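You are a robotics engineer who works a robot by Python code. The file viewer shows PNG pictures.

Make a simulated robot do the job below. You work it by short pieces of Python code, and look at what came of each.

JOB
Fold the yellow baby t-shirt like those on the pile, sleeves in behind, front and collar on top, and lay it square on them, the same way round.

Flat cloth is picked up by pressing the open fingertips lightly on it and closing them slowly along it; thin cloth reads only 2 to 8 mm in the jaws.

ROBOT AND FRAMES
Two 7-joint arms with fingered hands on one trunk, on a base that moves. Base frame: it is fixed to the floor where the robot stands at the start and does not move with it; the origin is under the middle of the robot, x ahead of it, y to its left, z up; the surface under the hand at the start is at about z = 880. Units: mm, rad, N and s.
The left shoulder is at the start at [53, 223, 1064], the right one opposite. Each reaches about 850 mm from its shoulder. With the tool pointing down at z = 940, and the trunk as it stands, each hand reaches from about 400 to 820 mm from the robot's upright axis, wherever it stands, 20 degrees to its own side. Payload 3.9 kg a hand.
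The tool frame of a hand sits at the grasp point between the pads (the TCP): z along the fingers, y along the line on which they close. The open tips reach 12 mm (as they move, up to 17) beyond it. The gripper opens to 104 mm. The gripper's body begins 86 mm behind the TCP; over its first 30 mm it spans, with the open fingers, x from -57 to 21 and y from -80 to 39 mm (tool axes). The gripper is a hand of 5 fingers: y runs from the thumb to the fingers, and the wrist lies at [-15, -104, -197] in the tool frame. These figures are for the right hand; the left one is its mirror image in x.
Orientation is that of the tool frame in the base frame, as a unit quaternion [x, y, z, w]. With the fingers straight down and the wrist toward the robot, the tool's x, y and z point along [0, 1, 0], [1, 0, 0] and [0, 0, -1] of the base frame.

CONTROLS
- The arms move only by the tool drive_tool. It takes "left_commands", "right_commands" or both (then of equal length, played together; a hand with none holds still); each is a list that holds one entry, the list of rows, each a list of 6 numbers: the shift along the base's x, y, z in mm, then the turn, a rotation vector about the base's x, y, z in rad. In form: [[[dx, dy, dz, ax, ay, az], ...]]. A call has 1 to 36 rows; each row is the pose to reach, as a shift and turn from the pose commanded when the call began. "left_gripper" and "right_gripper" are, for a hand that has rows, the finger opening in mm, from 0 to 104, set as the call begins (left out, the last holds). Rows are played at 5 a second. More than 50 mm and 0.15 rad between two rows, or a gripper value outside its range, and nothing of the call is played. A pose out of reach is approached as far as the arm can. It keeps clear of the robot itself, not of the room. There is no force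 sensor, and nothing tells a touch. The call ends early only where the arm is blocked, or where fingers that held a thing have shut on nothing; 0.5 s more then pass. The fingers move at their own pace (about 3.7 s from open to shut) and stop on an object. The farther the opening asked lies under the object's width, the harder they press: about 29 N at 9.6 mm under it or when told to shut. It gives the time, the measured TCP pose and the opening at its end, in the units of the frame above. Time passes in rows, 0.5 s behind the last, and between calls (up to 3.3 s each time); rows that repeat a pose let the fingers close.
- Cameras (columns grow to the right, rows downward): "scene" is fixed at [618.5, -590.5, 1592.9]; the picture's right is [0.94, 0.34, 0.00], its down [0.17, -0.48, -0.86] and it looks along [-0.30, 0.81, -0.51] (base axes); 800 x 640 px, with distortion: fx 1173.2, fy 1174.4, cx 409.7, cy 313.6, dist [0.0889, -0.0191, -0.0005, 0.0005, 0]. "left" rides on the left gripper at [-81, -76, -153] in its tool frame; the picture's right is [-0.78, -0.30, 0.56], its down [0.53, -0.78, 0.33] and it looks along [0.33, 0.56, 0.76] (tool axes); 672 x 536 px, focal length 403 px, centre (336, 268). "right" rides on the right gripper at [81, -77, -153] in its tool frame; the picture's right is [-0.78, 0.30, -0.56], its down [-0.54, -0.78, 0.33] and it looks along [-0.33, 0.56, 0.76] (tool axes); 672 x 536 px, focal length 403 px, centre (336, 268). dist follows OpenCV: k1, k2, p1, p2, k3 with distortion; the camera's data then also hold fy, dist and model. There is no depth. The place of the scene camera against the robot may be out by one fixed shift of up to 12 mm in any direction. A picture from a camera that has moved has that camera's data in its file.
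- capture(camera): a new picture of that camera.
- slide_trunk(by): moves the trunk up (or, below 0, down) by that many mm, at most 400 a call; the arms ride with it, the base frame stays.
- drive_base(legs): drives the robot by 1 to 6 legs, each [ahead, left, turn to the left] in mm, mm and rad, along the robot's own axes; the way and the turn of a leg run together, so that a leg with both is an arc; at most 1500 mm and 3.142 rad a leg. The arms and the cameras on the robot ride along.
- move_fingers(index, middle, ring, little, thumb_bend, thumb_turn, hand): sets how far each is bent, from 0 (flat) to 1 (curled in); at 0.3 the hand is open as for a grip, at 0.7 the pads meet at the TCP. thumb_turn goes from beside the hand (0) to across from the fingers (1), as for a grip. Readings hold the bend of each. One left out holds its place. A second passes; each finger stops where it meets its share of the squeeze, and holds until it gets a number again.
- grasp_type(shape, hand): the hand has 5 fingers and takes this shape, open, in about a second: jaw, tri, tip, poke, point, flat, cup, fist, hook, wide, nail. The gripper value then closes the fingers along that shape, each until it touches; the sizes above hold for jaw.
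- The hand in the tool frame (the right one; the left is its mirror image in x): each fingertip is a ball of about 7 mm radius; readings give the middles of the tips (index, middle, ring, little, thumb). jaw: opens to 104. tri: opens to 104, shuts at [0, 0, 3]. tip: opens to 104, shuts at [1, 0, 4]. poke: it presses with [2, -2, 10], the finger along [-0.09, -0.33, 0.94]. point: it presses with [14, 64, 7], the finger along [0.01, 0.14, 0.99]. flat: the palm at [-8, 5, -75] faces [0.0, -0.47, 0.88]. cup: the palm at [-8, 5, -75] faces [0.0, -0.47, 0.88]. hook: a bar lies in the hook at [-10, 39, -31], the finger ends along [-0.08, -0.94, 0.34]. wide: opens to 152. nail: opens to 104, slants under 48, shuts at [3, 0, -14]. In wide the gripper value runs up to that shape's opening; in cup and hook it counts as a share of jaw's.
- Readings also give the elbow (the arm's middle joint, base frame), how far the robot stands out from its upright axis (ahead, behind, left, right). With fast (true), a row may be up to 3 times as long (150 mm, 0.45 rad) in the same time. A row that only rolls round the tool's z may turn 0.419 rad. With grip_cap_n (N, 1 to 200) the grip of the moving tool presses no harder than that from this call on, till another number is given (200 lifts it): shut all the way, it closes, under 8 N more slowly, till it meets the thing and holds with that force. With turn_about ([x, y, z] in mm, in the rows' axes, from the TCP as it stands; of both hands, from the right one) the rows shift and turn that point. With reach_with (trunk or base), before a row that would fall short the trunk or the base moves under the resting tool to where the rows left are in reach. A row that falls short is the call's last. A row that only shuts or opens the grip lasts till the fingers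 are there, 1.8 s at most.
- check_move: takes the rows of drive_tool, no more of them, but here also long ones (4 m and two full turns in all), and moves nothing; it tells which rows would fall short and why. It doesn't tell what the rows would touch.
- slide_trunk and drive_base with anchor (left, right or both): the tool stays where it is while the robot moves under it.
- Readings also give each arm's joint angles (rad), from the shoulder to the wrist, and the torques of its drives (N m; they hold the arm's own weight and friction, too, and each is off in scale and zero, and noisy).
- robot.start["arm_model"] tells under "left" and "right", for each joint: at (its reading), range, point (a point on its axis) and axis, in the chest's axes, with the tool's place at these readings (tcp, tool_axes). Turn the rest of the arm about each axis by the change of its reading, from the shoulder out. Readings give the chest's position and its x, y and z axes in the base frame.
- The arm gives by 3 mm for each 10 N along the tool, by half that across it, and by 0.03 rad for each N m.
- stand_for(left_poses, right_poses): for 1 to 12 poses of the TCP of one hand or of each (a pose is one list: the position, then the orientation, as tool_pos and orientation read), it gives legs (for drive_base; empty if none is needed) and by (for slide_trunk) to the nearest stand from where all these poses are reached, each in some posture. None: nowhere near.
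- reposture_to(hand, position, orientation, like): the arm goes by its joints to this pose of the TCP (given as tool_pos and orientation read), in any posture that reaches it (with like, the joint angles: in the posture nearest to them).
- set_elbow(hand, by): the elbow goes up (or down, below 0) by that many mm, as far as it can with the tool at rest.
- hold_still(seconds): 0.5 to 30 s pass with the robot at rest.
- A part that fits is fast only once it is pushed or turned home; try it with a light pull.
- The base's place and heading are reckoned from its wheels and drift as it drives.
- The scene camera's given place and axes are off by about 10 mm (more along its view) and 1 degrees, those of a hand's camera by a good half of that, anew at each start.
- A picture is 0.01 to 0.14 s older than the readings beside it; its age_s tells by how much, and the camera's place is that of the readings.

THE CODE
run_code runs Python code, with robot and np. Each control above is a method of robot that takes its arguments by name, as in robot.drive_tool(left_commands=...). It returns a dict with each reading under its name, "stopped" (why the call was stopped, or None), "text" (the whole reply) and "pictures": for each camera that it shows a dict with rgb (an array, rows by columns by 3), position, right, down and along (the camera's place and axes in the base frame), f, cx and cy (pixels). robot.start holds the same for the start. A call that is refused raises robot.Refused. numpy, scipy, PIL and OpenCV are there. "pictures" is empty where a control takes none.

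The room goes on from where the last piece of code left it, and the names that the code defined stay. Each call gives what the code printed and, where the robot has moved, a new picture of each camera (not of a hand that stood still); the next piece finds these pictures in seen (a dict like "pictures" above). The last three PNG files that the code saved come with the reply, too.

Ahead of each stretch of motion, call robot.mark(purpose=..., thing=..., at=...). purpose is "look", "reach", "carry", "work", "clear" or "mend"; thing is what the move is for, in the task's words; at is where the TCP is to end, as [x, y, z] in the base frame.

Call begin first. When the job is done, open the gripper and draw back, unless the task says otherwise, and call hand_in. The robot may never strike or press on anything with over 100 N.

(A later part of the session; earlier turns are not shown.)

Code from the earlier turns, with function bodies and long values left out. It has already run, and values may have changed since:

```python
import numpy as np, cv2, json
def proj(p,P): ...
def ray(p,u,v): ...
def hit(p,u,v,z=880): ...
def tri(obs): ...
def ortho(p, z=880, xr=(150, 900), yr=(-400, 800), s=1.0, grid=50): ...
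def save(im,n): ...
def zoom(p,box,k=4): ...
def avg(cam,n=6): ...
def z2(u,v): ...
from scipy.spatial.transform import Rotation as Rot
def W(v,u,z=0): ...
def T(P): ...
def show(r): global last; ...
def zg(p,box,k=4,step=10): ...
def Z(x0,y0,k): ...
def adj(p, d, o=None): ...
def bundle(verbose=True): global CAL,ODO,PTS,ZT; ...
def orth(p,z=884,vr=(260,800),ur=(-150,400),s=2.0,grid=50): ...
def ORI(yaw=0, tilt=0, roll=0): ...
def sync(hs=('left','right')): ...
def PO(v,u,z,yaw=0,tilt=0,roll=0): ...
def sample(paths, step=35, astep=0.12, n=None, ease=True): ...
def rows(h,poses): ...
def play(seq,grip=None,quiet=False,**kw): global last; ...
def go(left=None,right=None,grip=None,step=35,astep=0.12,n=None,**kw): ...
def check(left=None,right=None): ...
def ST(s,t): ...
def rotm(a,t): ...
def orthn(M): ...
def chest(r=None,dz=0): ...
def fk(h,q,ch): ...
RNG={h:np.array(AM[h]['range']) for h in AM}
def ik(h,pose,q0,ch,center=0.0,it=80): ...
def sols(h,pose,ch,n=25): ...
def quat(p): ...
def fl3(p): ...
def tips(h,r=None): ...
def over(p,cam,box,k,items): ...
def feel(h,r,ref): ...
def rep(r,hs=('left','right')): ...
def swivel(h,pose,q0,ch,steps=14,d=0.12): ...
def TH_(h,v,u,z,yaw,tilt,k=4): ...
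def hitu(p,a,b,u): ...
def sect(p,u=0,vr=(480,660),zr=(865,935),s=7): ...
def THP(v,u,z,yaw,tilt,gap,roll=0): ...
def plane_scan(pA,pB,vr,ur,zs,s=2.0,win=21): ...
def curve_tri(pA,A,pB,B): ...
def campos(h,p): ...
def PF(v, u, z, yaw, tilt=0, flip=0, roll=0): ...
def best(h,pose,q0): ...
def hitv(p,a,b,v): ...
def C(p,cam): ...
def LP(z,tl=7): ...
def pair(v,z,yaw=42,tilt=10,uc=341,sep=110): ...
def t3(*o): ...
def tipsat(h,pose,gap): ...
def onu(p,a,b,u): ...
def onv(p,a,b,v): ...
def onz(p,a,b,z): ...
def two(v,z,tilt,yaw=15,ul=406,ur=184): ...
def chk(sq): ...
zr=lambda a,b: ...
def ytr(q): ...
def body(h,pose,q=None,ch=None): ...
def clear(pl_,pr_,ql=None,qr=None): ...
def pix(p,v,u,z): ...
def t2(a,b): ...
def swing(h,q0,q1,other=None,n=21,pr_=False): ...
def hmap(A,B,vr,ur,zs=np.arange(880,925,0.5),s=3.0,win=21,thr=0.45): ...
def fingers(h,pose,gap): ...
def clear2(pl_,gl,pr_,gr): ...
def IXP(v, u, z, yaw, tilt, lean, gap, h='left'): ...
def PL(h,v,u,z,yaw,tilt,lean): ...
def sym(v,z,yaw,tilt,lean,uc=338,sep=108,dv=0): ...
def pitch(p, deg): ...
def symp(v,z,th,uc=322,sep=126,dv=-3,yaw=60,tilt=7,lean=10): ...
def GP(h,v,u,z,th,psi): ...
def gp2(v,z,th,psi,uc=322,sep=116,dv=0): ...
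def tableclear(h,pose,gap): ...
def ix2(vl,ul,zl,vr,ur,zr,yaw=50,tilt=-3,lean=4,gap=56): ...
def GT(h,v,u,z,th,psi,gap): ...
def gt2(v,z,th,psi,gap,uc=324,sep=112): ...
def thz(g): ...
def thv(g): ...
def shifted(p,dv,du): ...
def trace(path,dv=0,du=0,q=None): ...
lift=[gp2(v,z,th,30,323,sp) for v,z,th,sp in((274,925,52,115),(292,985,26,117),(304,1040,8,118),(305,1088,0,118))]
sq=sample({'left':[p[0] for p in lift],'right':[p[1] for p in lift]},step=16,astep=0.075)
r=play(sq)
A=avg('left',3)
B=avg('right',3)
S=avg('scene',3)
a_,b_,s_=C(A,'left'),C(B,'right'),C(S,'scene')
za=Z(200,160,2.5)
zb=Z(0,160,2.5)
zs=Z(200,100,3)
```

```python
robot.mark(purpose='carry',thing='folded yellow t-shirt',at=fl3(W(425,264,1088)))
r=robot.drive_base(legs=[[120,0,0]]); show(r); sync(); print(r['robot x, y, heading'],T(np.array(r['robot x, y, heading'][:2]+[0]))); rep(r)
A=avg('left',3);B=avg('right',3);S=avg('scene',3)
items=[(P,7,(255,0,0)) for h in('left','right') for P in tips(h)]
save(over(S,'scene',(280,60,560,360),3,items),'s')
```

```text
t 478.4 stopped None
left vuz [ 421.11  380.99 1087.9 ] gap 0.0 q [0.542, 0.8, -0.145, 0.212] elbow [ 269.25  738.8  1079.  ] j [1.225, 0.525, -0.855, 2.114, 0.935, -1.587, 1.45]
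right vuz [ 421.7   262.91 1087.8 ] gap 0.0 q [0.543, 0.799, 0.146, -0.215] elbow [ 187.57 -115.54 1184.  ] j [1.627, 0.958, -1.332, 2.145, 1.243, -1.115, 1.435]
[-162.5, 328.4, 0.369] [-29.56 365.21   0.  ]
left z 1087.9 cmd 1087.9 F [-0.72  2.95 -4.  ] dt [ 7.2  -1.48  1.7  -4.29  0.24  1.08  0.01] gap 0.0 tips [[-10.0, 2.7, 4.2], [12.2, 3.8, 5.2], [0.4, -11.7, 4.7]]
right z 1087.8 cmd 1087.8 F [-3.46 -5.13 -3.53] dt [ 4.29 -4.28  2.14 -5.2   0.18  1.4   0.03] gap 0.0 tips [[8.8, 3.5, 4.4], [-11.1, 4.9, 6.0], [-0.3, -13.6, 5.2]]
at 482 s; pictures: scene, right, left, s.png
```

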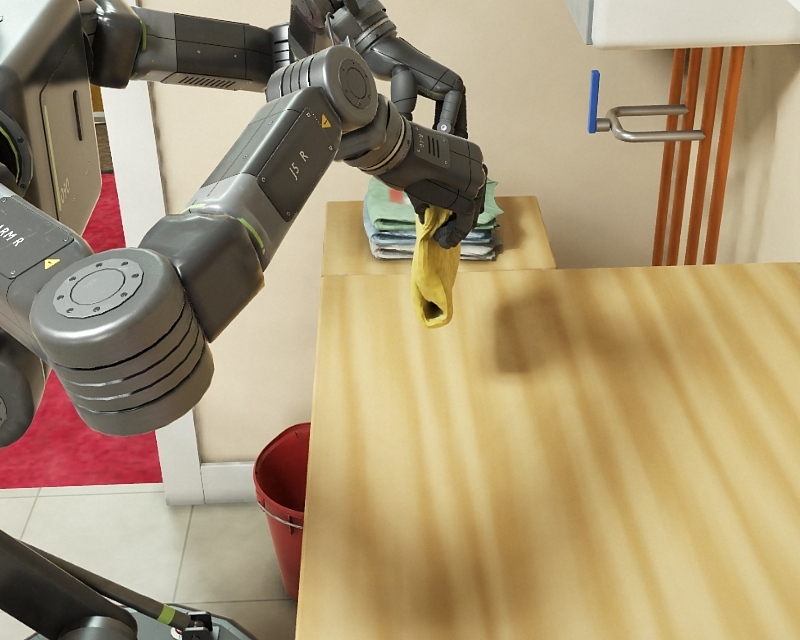

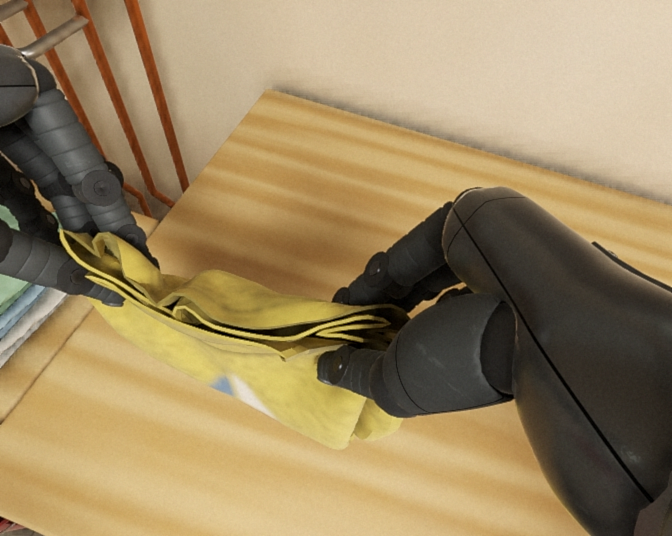

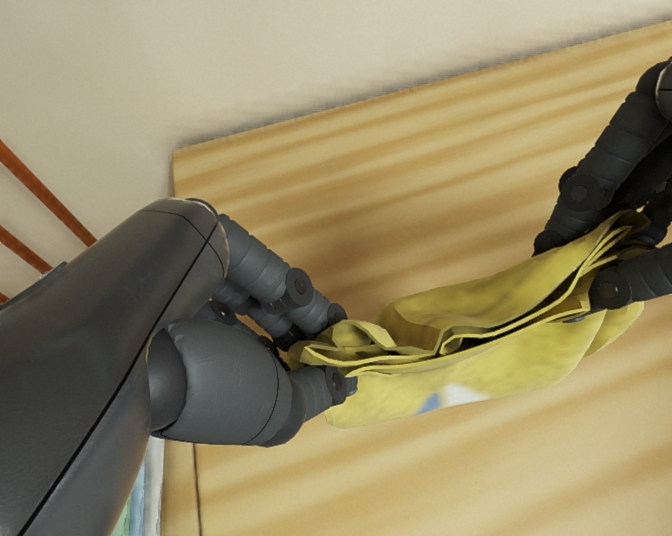

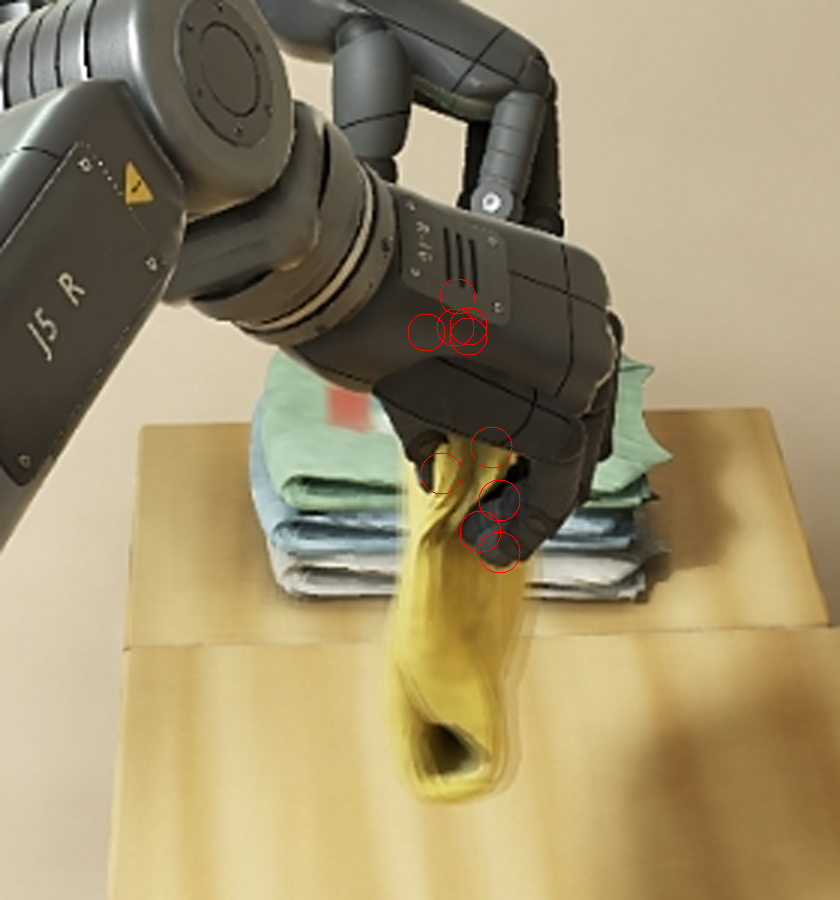

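```python
def lay2(v,z,th,uc,hd=-3.5,sep=118,psi=30):
    Rz=Rot.from_euler('z',hd,degrees=True); c=W(v,uc,z)
    return tuple((c+Rz.apply(p[0]-c),Rz*p[1]) for p in gp2(v,z,th,psi,uc,sep))
carry=[lay2(405,1090,0,420,-1),lay2(372,1088,0,560,-2.5),lay2(361,1076,0,632)]
layp=[lay2(364,1058,-2,632),lay2(402,1047,-18,630),lay2(435,1025,-30,628),lay2(460,994,-38,626.5),lay2(475,965,-40,625.5)]
al=carry+layp+[lay2(525,990,-32,624,sep=150)]
sq=sample({'left':[p[0] for p in al],'right':[p[1] for p in al]},step=24,astep=0.1);print(len(sq['left']),chk(sq))
print(RNG['left'].T)
sq=sample({'left':[p[0] for p in carry],'right':[p[1] for p in carry]},step=19,astep=0.1);print(len(sq['left']))
if chk(sq):
    robot.mark(purpose='carry',thing='folded yellow t-shirt to the pile',at=fl3(carry[-1][1][0]))
    r=play(sq); rep(r)
    A=avg('left',3);B=avg('right',3);S=avg('scene',3)
    save(zoom(S,(300,40,560,290),4),'s')
```

```text
26 True
[[-1.15 -0.4  -2.57  0.03 -2.86 -2.01 -3.  ]
 [ 2.97  2.57  2.57  2.51  2.86  2.01  3.  ]]
18
t 490.6 stopped None
left vuz [ 364.45  690.26 1076.8 ] gap 0.0 q [0.566, 0.782, -0.152, 0.211] elbow [ -15.92  914.71 1227.  ] j [0.623, 1.752, -0.482, 2.08, 1.969, -0.81, 0.468]
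right vuz [ 358.01  572.93 1075.7 ] gap 0.0 q [0.567, 0.783, 0.151, -0.209] elbow [ 310.92  170.09 1219.  ] j [1.737, -0.03, -1.482, 1.826, 0.929, -1.429, 2.129]
left err [-0.15 -0.63  0.8 ] 0.003 rows 18
right err [ 0.61 -0.18 -0.3 ] 0.002 rows 18
left z 1076.8 cmd 1076.0 F [  2.68  -5.91 -13.48] dt [-2.27  7.11  2.89 -6.48  0.9   1.25  0.05] gap 0.0 tips [[-10.0, 2.7, 4.2], [12.2, 3.8, 5.2], [0.4, -11.7, 4.7]]
right z 1075.7 cmd 1076.0 F [-1.84 -5.29 -0.92] dt [ 5.42 -3.88  2.21 -5.6  -0.09  0.88  0.03] gap 0.0 tips [[8.8, 3.5, 4.4], [-11.1, 4.9, 6.0], [-0.3, -13.6, 5.2]]
at 494 s; pictures: scene, right, left, s.png
```

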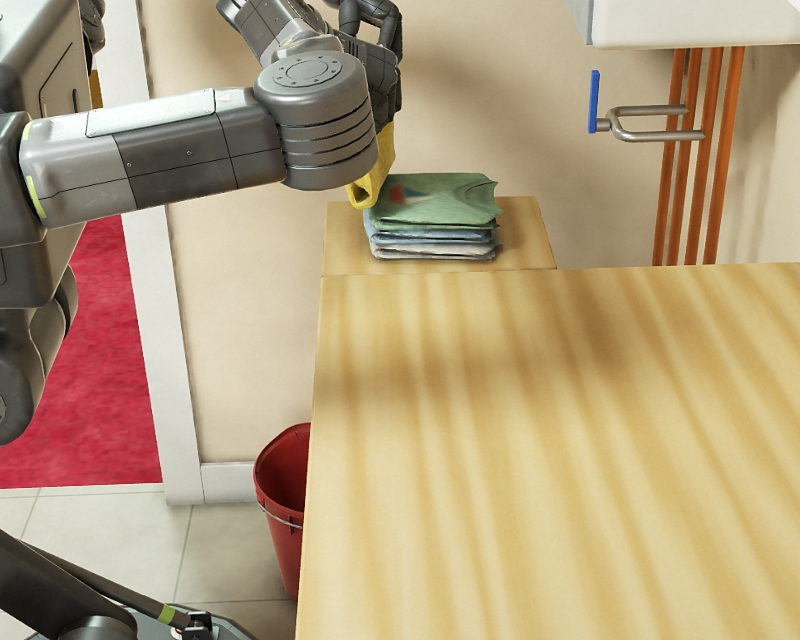

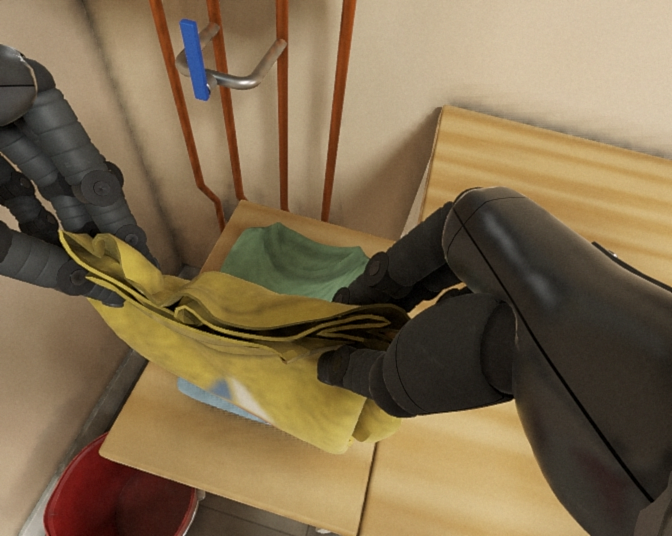

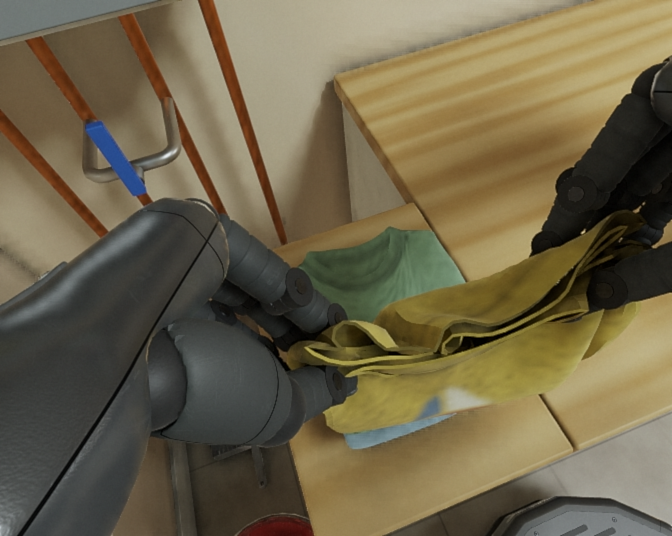

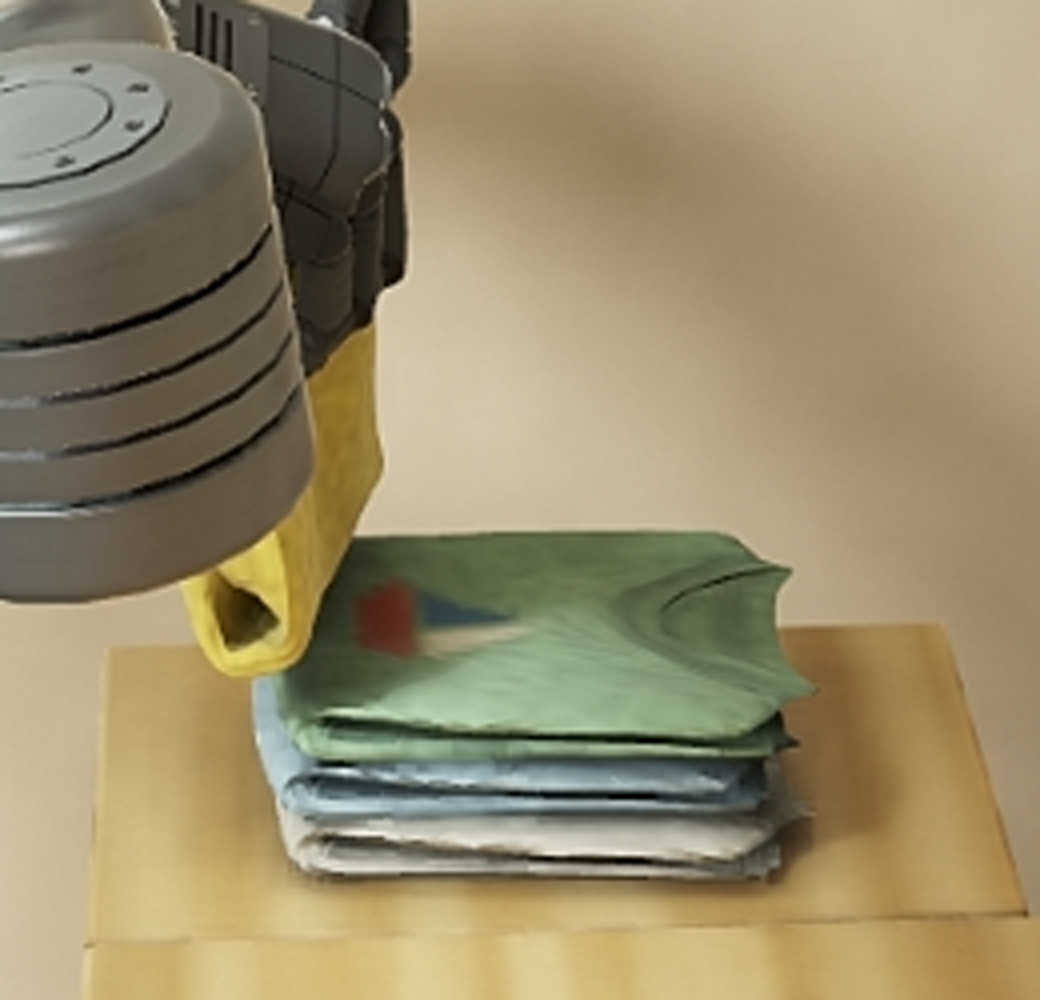

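```python
A=avg('left',4);B=avg('right',4);S=avg('scene',4)
a_,b_,s_=C(A,'left'),C(B,'right'),C(S,'scene')
save(zoom(A,(280,190,500,470),4),'a');save(zoom(B,(160,190,400,470),4),'b');save(zoom(S,(330,150,520,280),6),'s')
zs=Z(300,40,4)
print([onu(s_,*zs(*p),550) for p in [(250,675),(185,590),(310,640),(290,730)]])
```

```text
[array([342.6, 550. , 960. ]), array([323.7, 550. , 989.5]), array([361.7, 550. , 971.3]), array([354.5, 550. , 940.6])]
at 503 s; pictures: a.png, b.png, s.png
```

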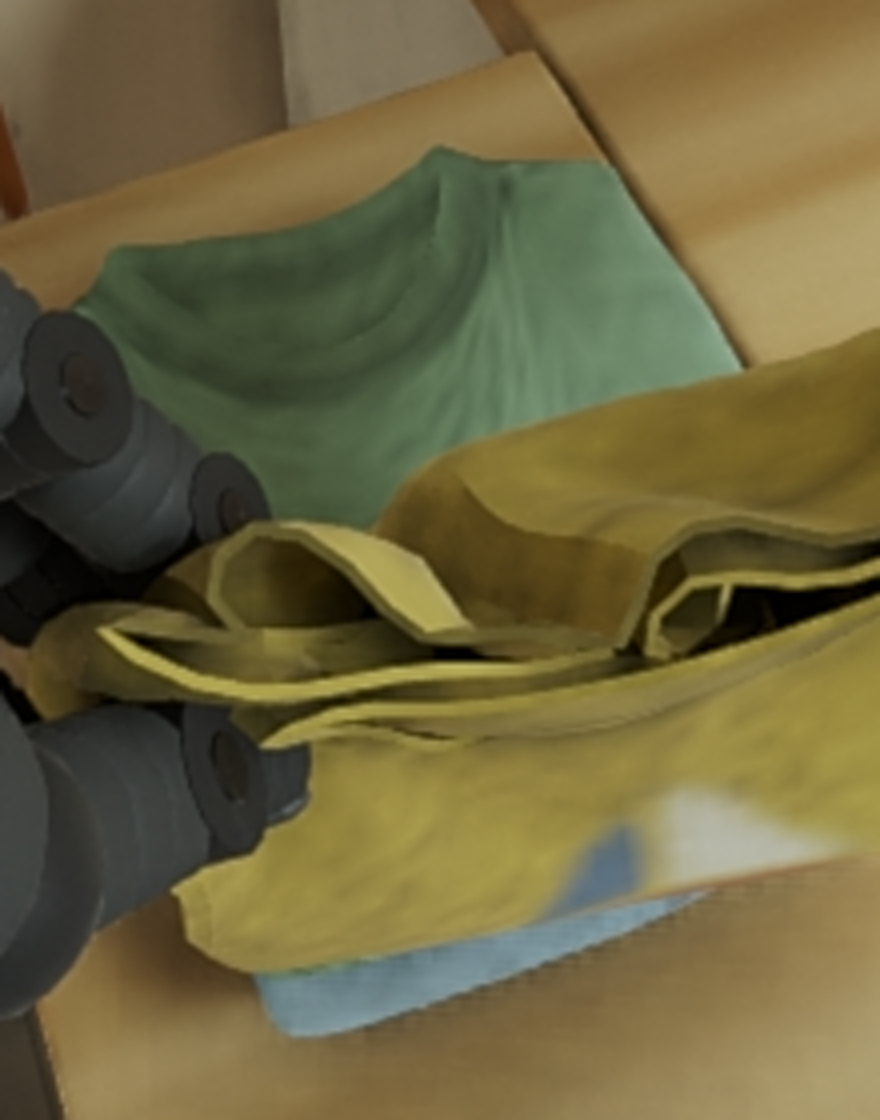

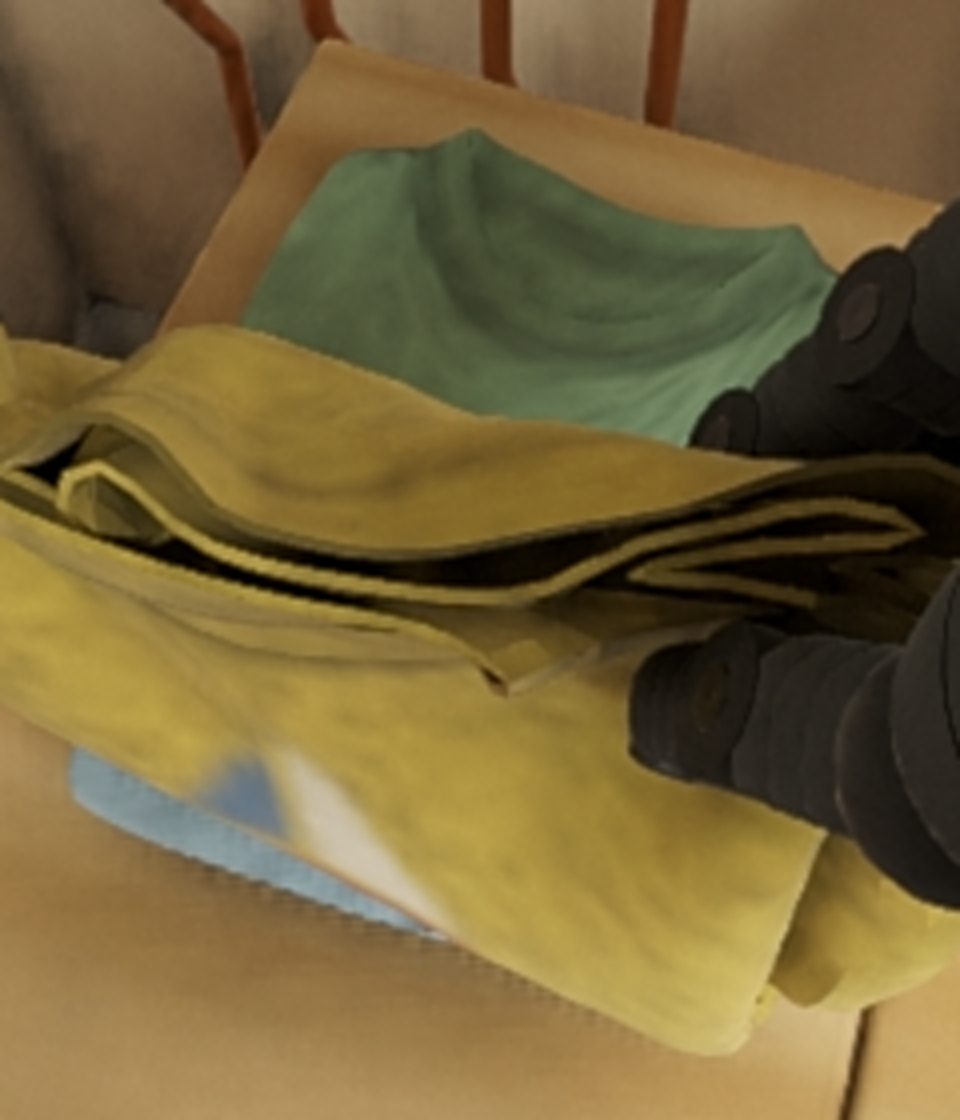

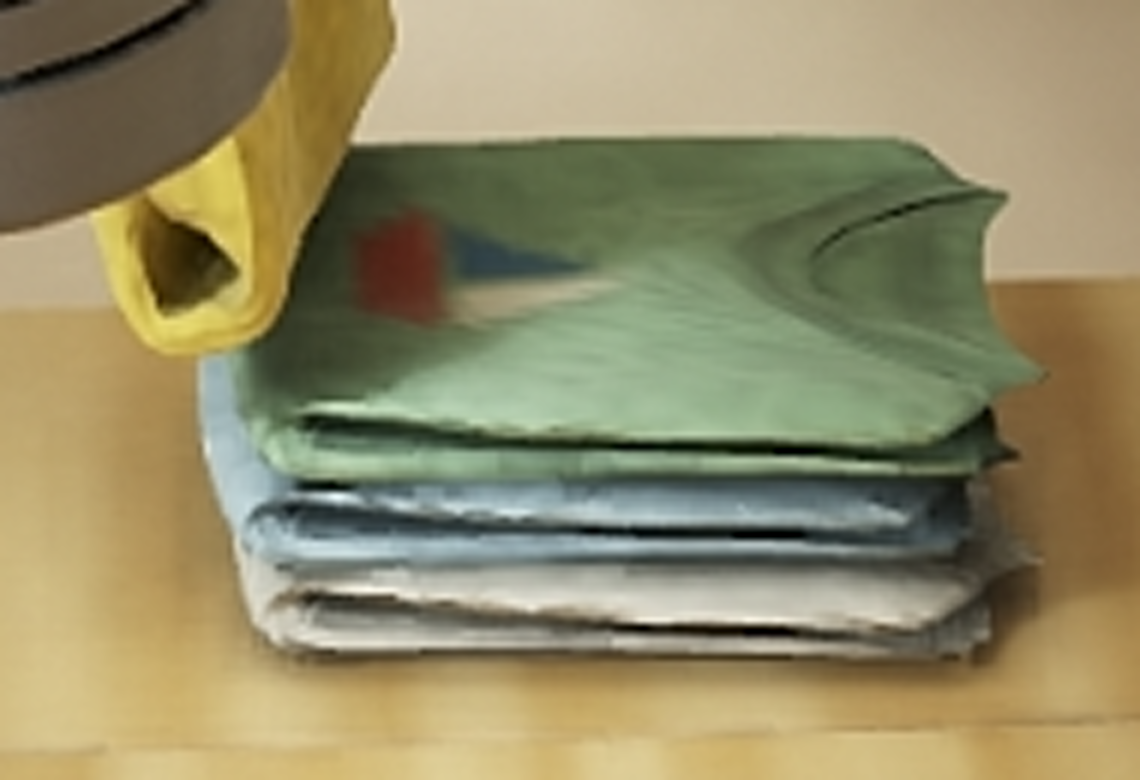

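```python
za=Z(280,190,4);zb=Z(160,190,4);zs=Z(330,150,6)
print('R collar');t3((a_,*za(438,146)),(b_,*zb(797,226)));t3((a_,*za(438,146)),(b_,*zb(797,226)),(s_,*zs(1047,375)))
print('L collar');t3((a_,*za(113,247)),(b_,*zb(474,128)));t3((a_,*za(113,247)),(b_,*zb(474,128)),(s_,*zs(1008,195)))
print('R shoulder');t3((a_,*za(610,165)),(s_,*zs(930,440)))
print('L shoulder');t3((b_,*zb(342,157)),(s_,*zs(915,143)))
print('blue corner');t3((a_,*za(290,1035)),(b_,*zb(75,800)))
print('edges',[onz(a_,*za(*p),940) for p in [(610,165),(745,368)]],[onz(b_,*zb(*p),940) for p in [(335,165),(243,322)]])
print('yellow sail');t3((a_,*za(690,790)),(b_,*zb(275,748)))
print('yellow fold R');t3((b_,*zb(800,1005)),(s_,*zs(200,350)));t3((b_,*zb(725,1052)),(s_,*zs(100,230)))
print([onz(a_,*za(*p),z) for p in [(175,890),(190,940),(250,970)] for z in (975,1000)])
```

```text
R collar
[531.8 580.5 926.7] [array([0.1, 0.2]), array([ 0.1, -0.2])]
[525.9 581.6 933.5] [array([1.6, 0.5]), array([-1.3,  0. ]), array([ 1. , -0.4])]
L collar
[535.3 668.  927.9] [array([0. , 0.1]), array([ 0. , -0.1])]
[527.  667.  937.2] [array([2.2, 0.4]), array([-1.9,  0.2]), array([ 1.3, -0.5])]
R shoulder
[498.6 548.8 936.4] [array([1.5, 2.6]), array([ 1.9, -1.3])]
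L shoulder
[507.  691.9 939.1] [array([-0. ,  0.3]), array([ 0.2, -0.2])]
blue corner
[353.2 694.2 906.4] [array([-0.1, -0.3]), array([-0.1,  0.3])]
edges [array([499.6, 550.3, 940. ]), array([436.8, 550.7, 940. ])] [array([503.9, 692.4, 940. ]), array([455. , 695.3, 940. ])]
yellow sail
[ 342.4  631.  1020.4] [array([-0.4, -1.2]), array([-0.5,  1.1])]
yellow fold R
[342.7 544.3 963.1] [array([ 0.2, -1.6]), array([-0.8,  0.2])]
[325.5 556.2 986. ] [array([-0.4,  2.8]), array([ 1.2, -0.3])]
[array([368.6, 704.5, 975. ]), array([ 361.6,  703.8, 1000. ]), array([360.2, 704.8, 975. ]), array([ 353.9,  704.1, 1000. ]), array([352.2, 697.3, 975. ]), array([ 346.7,  697.3, 1000. ])]
at 503 s; pictures: none, as the robot has not moved
```

```python
layp=[lay2(375,1063,0,631.5),lay2(380,1055,-2,631),lay2(412,1046,-15,628.5),lay2(445,1026,-28,626),lay2(470,996,-37,623.5),lay2(483,968,-40,622.5)]
sq=sample({'left':[p[0] for p in layp],'right':[p[1] for p in layp]},step=11,astep=0.06);print(len(sq['left']))
assert chk(sq)
robot.mark(purpose='carry',thing='folded yellow t-shirt onto the pile',at=fl3(layp[-1][1][0]))
r=play(sq)
for h in('left','right'): print(np.array([T(x) for x in tips(h)]).round(0).tolist())
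A=avg('left',3);B=avg('right',3);S=avg('scene',3)
save(zoom(S,(330,100,560,290),5),'s');save(zoom(A,(200,160,672,536),2.5),'a');save(zoom(B,(0,160,472,536),2.5),'b')
```

```text
18
t 510.7 stopped None
left vuz [486.43 680.9  968.1 ] gap 0.0 q [0.462, 0.787, -0.409, 0.006] elbow [ 222.71  805.76 1082.  ] j [1.161, 0.766, -0.71, 1.091, 1.44, -1.796, 0.489]
right vuz [480.33 563.32 968.3 ] gap 0.0 q [0.603, 0.683, -0.126, -0.392] elbow [ 307.32  212.42 1149.  ] j [1.522, -0.161, -1.445, 0.819, 1.621, -1.255, 1.319]
left err [-0.17 -0.49  0.1 ] 0.007 rows 18
right err [ 0.93 -0.29  0.3 ] 0.004 rows 18
[[489.0, 671.0, 968.0], [483.0, 689.0, 957.0], [479.0, 705.0, 957.0], [484.0, 724.0, 959.0], [475.0, 680.0, 972.0]]
[[484.0, 573.0, 967.0], [477.0, 557.0, 957.0], [469.0, 540.0, 960.0], [473.0, 521.0, 958.0], [467.0, 566.0, 974.0]]
at 512 s; pictures: scene, right, left, s.png, a.png, b.png
```

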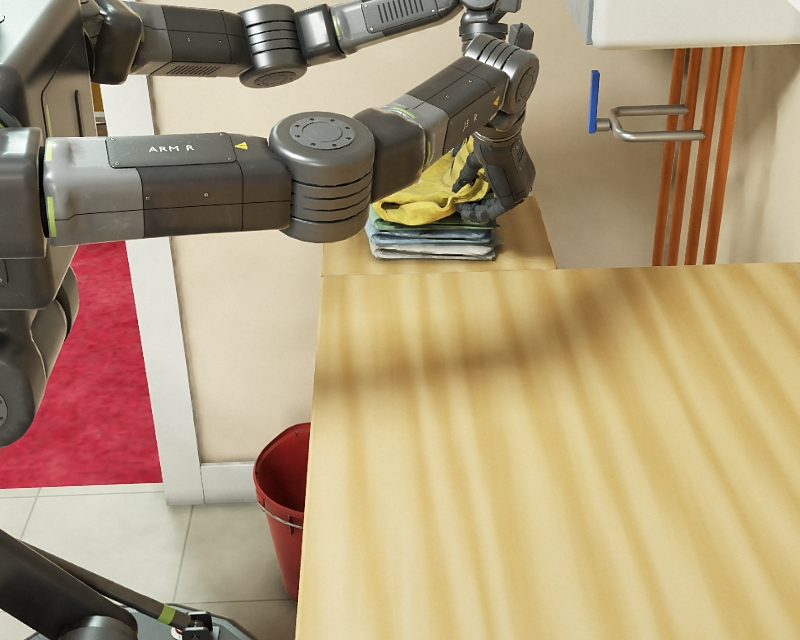

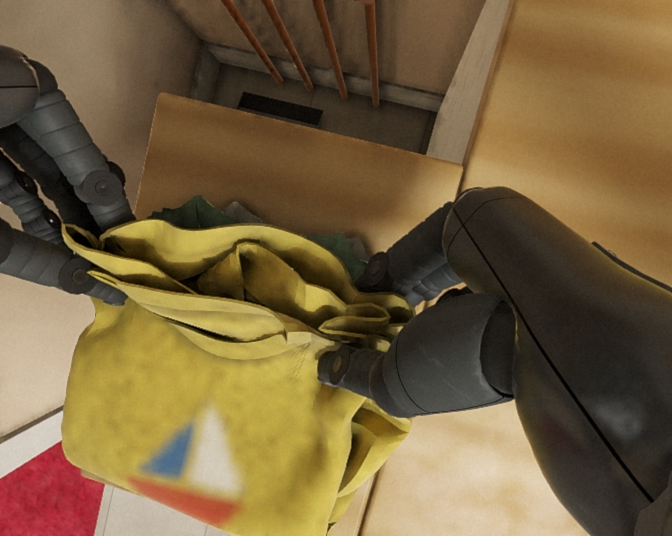

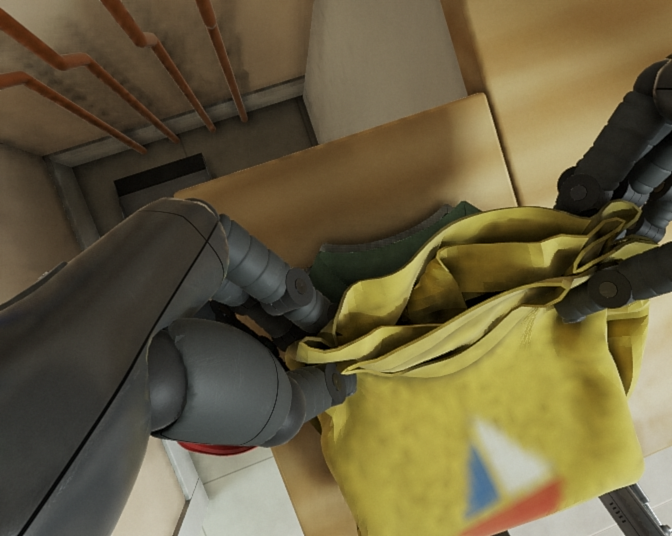

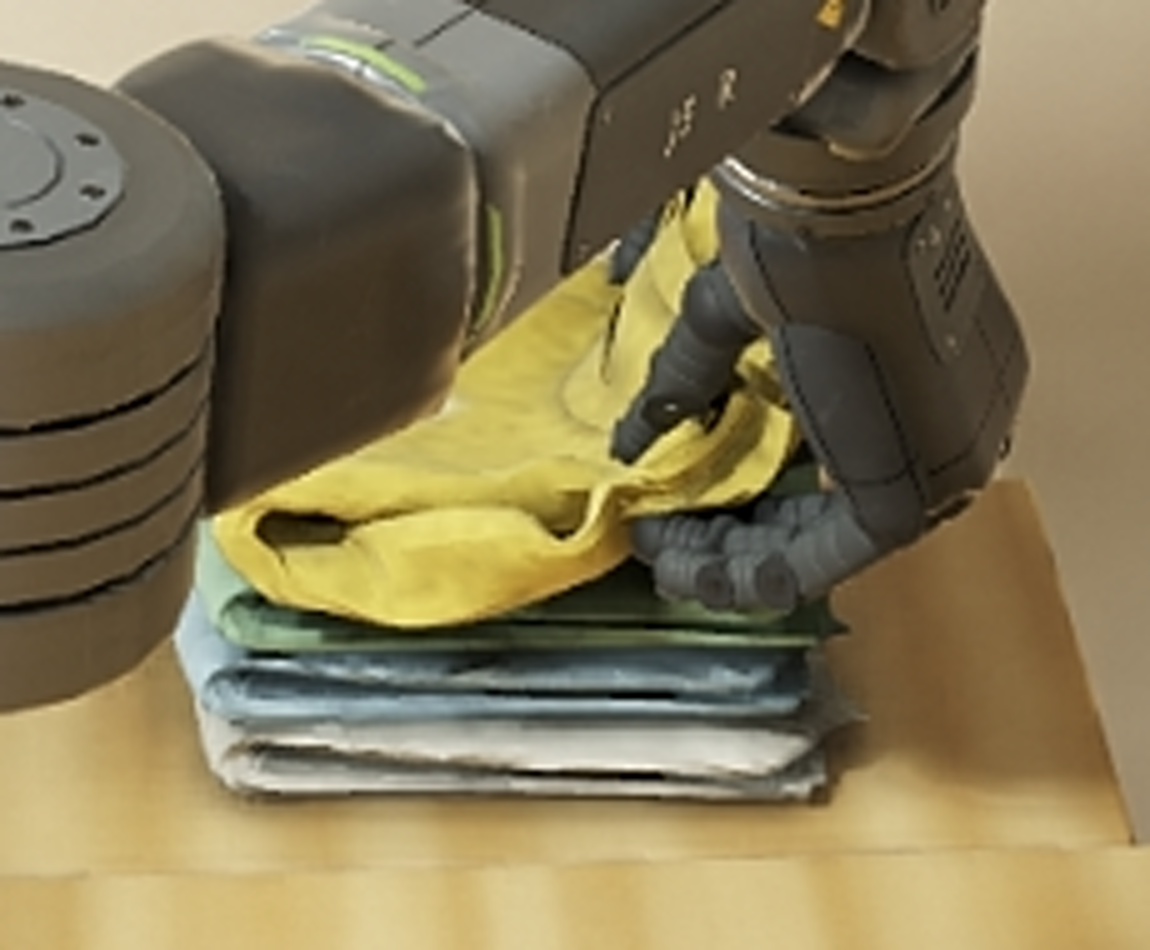

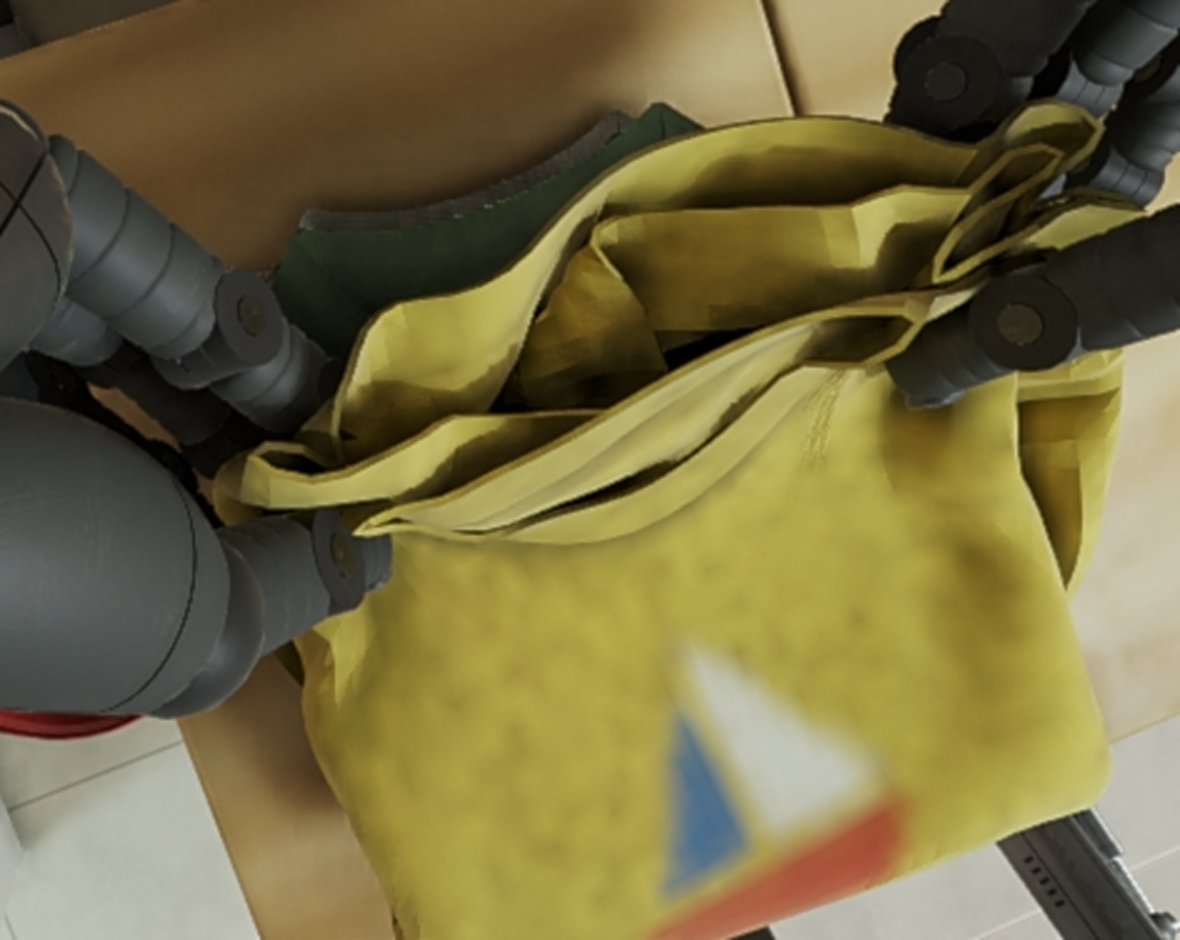

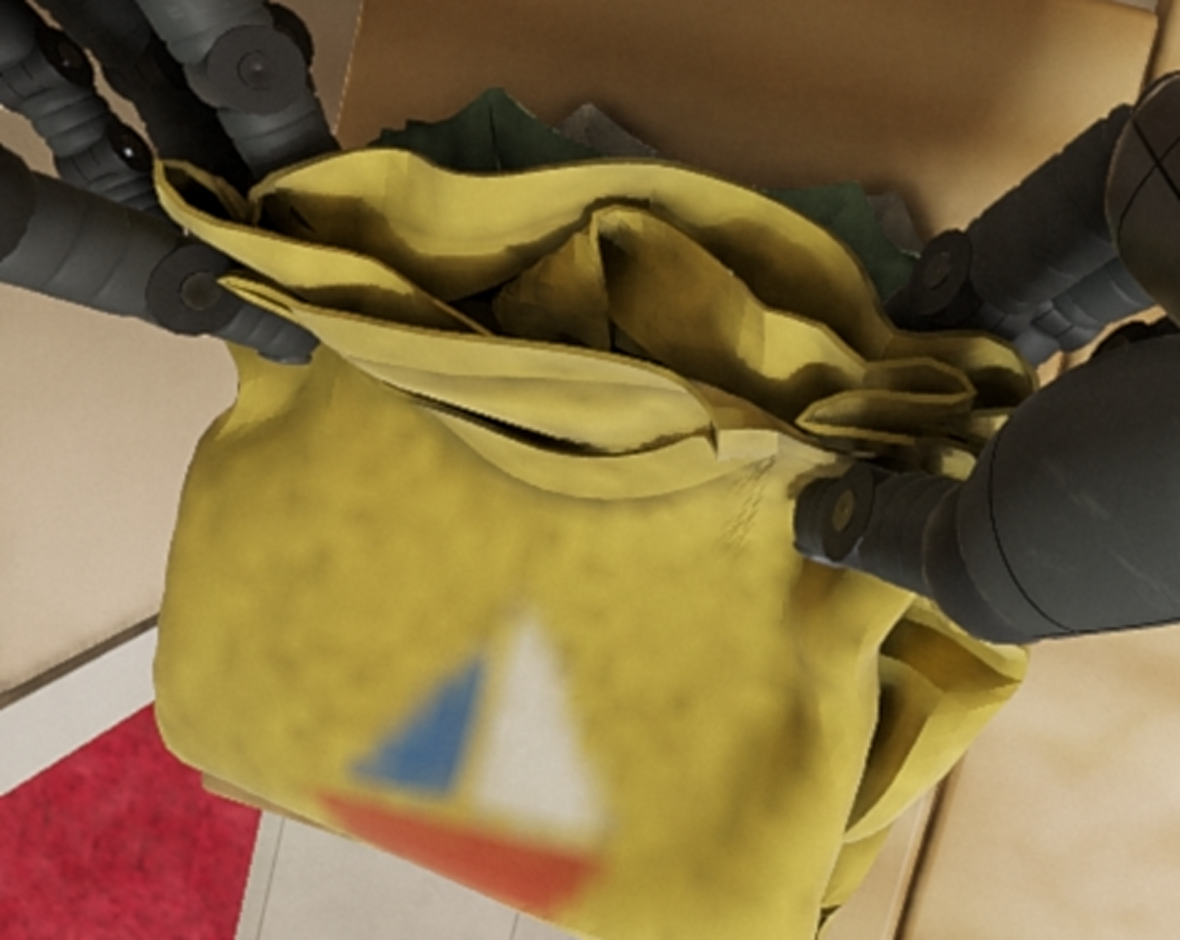

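```python
a_,b_,s_=C(A,'left'),C(B,'right'),C(S,'scene')
save(np.hstack([orth(a_,962,(320,560),(500,740),3),orth(b_,962,(320,560),(500,740),3)]),'o')
za=Z(200,160,2.5);zb=Z(0,160,2.5);zs=Z(330,100,5)
print('sail');t3((a_,*za(688,645)),(b_,*zb(528,612)))
print('hull R');t3((a_,*za(905,800)),(b_,*zb(605,858)))
print('blue L');t3((a_,*za(662,895)),(b_,*zb(350,773)))
print('R collar');t3((a_,*za(920,322)),(b_,*zb(716,435)))
print('L collar');t3((a_,*za(357,531)),(b_,*zb(220,282)))
print('hem mid');t3((a_,*za(594,235)),(b_,*zb(594,215)))
print('bulge');t3((a_,*za(1122,392)),(b_,*zb(1022,680)))
print('green collar');t3((a_,*za(658,102)),(b_,*zb(858,183)));t3((a_,*za(300,228)),(b_,*zb(495,88)))
print([onu(s_,*zs(*p),545) for p in [(213,530),(420,627),(480,508),(800,440)]])
```

```text
sail
[424.6 623.7 957.6] [array([-0.6, -1.6]), array([-0.7,  1.5])]
hull R
[381.9 594.  966.3] [array([-1.8, -3.7]), array([-1.6,  3.6])]
blue L
[387.8 648.6 971.4] [array([-0.6, -1.7]), array([-0.9,  1.4])]
R collar
[ 486.5  584.5 1001.7] [array([-0.4, -0.9]), array([-0.4,  0.9])]
L collar
[486.3 679.4 992.8] [array([-0.6, -2.3]), array([-1.1,  1.9])]
hem mid
[513.3 621.2 975.1] [array([0. , 0.1]), array([ 0. , -0.1])]
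bulge
[443.  521.9 963.8] [array([-1.3, -2.4]), array([-0.9,  2.7])]
green collar
[529.2 579.9 925.9] [array([-0.2, -1. ]), array([-0.3,  1. ])]
[530.8 667.3 930.2] [array([-0.3, -1. ]), array([-0.3,  0.9])]
[array([355.3, 545. , 965.7]), array([406.4, 545. , 937.1]), array([421.7, 545. , 969.3]), array([501.1, 545. , 984.8])]
at 512 s; pictures: o.png
```

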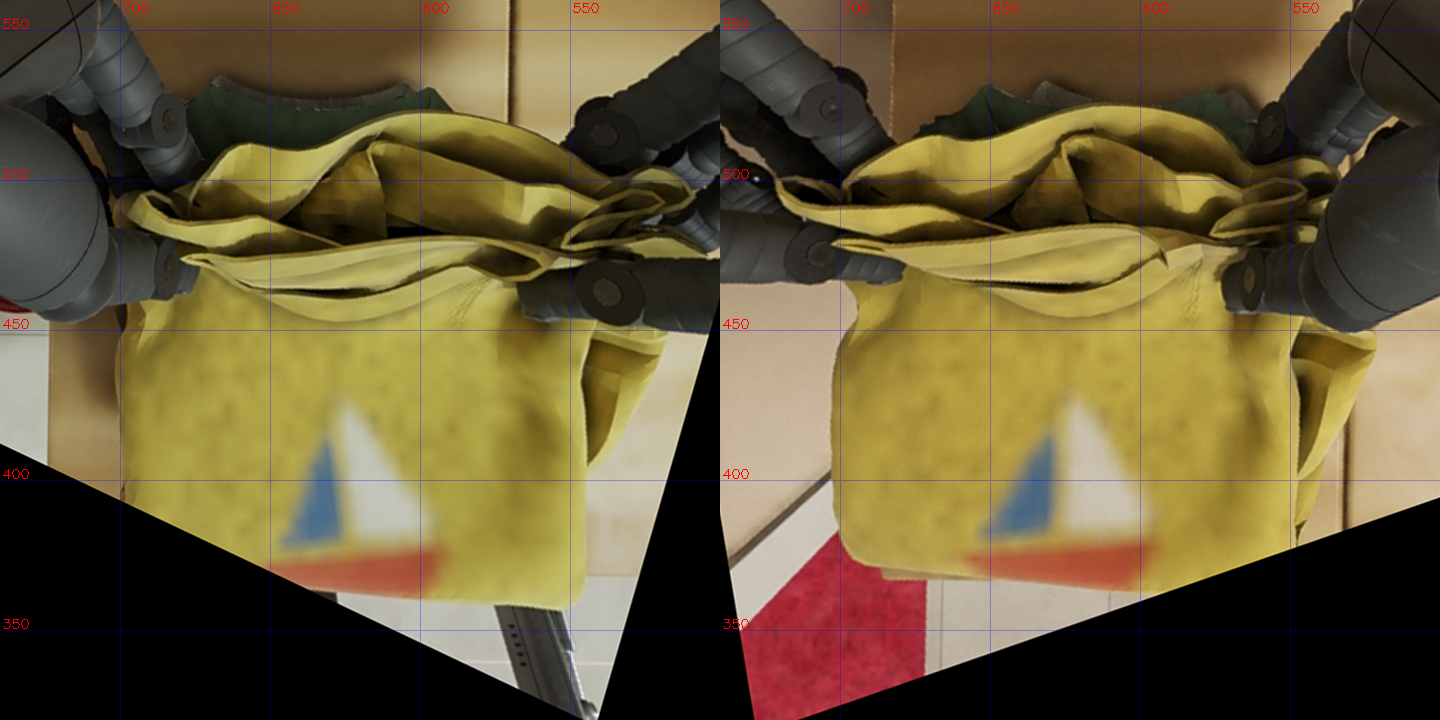

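```python
pts=[(483.5,969,-40),(484.5,971,-40),(486,972,-39),(489,973,-38),(494,973,-36),(501,972,-33),(509,970,-30),(517,969,-27),(525,969,-25),(532,970,-24),(537,975,-23)]
seq=[lay2(v,z,th,622.5-0.03*(v-483)) for v,z,th in pts]
seq+=[lay2(v,z,th,621,sep=sp) for v,z,th,sp in((538,987,-22,122),(533,1003,-20,132),(522,1020,-18,146),(511,1033,-16,158),(506,1038,-15,164))]
sq={'left':[p[0] for p in seq],'right':[p[1] for p in seq]}
for i,p in enumerate(seq):
    g=min(30,5.6*i); f=np.array([np.append(T(c),r_) for c,r_ in fingers('left',p[0],g)]); t=np.array([T(x) for x in tipsat('left',p[0],g)])
    dv=np.maximum(620-f[:,0],0);dz=np.maximum(1130-f[:,2],0)
    print(i,'low',(f[:,2]-f[:,3]).min().round(0),'boiler',(np.hypot(dv,dz)-f[:,3]).min().round(0),t[[0,1,4]].round(0).tolist())
print(chk(sq))
```

```text
0 low 946.0 boiler 46.0 [[492.0, 674.0, 964.0], [487.0, 689.0, 958.0], [479.0, 680.0, 972.0]]
1 low 946.0 boiler 45.0 [[495.0, 674.0, 964.0], [490.0, 689.0, 958.0], [478.0, 680.0, 976.0]]
2 low 946.0 boiler 47.0 [[499.0, 674.0, 964.0], [494.0, 689.0, 957.0], [477.0, 681.0, 979.0]]
3 low 945.0 boiler 47.0 [[504.0, 673.0, 963.0], [500.0, 688.0, 956.0], [478.0, 681.0, 981.0]]
4 low 944.0 boiler 49.0 [[512.0, 673.0, 962.0], [507.0, 688.0, 955.0], [480.0, 681.0, 982.0]]
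5 low 942.0 boiler 52.0 [[521.0, 673.0, 960.0], [518.0, 688.0, 953.0], [485.0, 681.0, 982.0]]
6 low 940.0 boiler 50.0 [[531.0, 672.0, 959.0], [528.0, 687.0, 951.0], [491.0, 680.0, 979.0]]
7 low 940.0 boiler 49.0 [[540.0, 672.0, 959.0], [537.0, 687.0, 951.0], [499.0, 680.0, 977.0]]
8 low 940.0 boiler 45.0 [[548.0, 672.0, 959.0], [545.0, 687.0, 952.0], [507.0, 680.0, 976.0]]
9 low 941.0 boiler 40.0 [[555.0, 672.0, 961.0], [552.0, 686.0, 953.0], [513.0, 680.0, 977.0]]
10 low 947.0 boiler 35.0 [[560.0, 671.0, 966.0], [558.0, 686.0, 958.0], [518.0, 680.0, 982.0]]
11 low 959.0 boiler 31.0 [[561.0, 673.0, 978.0], [559.0, 688.0, 970.0], [519.0, 682.0, 993.0]]
12 low 975.0 boiler 32.0 [[557.0, 678.0, 995.0], [555.0, 693.0, 987.0], [514.0, 687.0, 1008.0]]
13 low 993.0 boiler 33.0 [[547.0, 685.0, 1013.0], [545.0, 700.0, 1005.0], [504.0, 694.0, 1025.0]]
14 low 1007.0 boiler 43.0 [[536.0, 691.0, 1026.0], [535.0, 706.0, 1018.0], [493.0, 700.0, 1037.0]]
15 low 1012.0 boiler 49.0 [[532.0, 694.0, 1032.0], [530.0, 709.0, 1024.0], [488.0, 703.0, 1041.0]]
True
at 512 s; pictures: scene
```

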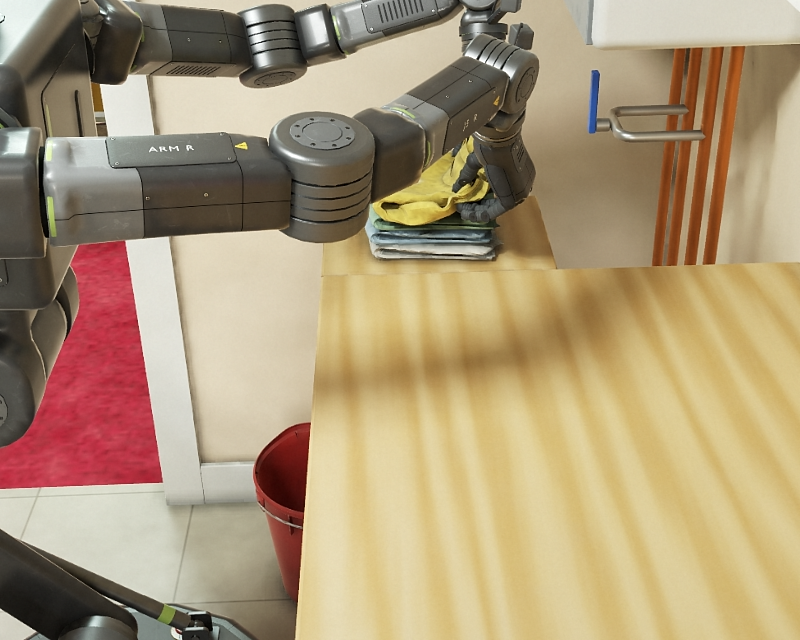

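```python
robot.mark(purpose='clear',thing='folded yellow t-shirt on the pile',at=fl3(seq[10][1][0]))
r=play({'left':sq['left'][:11],'right':sq['right'][:11]},{'left':30,'right':30})
A=avg('left',3);B=avg('right',3);S=avg('scene',3)
save(zoom(S,(330,100,560,290),5),'s');save(zoom(A,(200,160,672,536),2.5),'a');save(zoom(B,(0,160,472,536),2.5),'b')
```

```text
t 514.8 stopped None
left vuz [540.34 680.32 974.9 ] gap 30.0 q [0.513, 0.797, -0.304, 0.094] elbow [ 221.97  803.9  1079.  ] j [1.141, 0.759, -0.651, 1.105, 1.379, -1.562, 0.372]
right vuz [533.99 562.41 975.6 ] gap 30.0 q [0.597, 0.737, -0.006, -0.317] elbow [ 308.44  209.82 1164.  ] j [1.571, -0.154, -1.532, 0.843, 1.457, -1.066, 1.325]
left err [-0.26  0.55 -0.1 ] 0.003 rows 11
right err [0.6  0.42 0.6 ] 0.004 rows 11
at 515 s; pictures: scene, right, left, s.png, a.png, b.png
```

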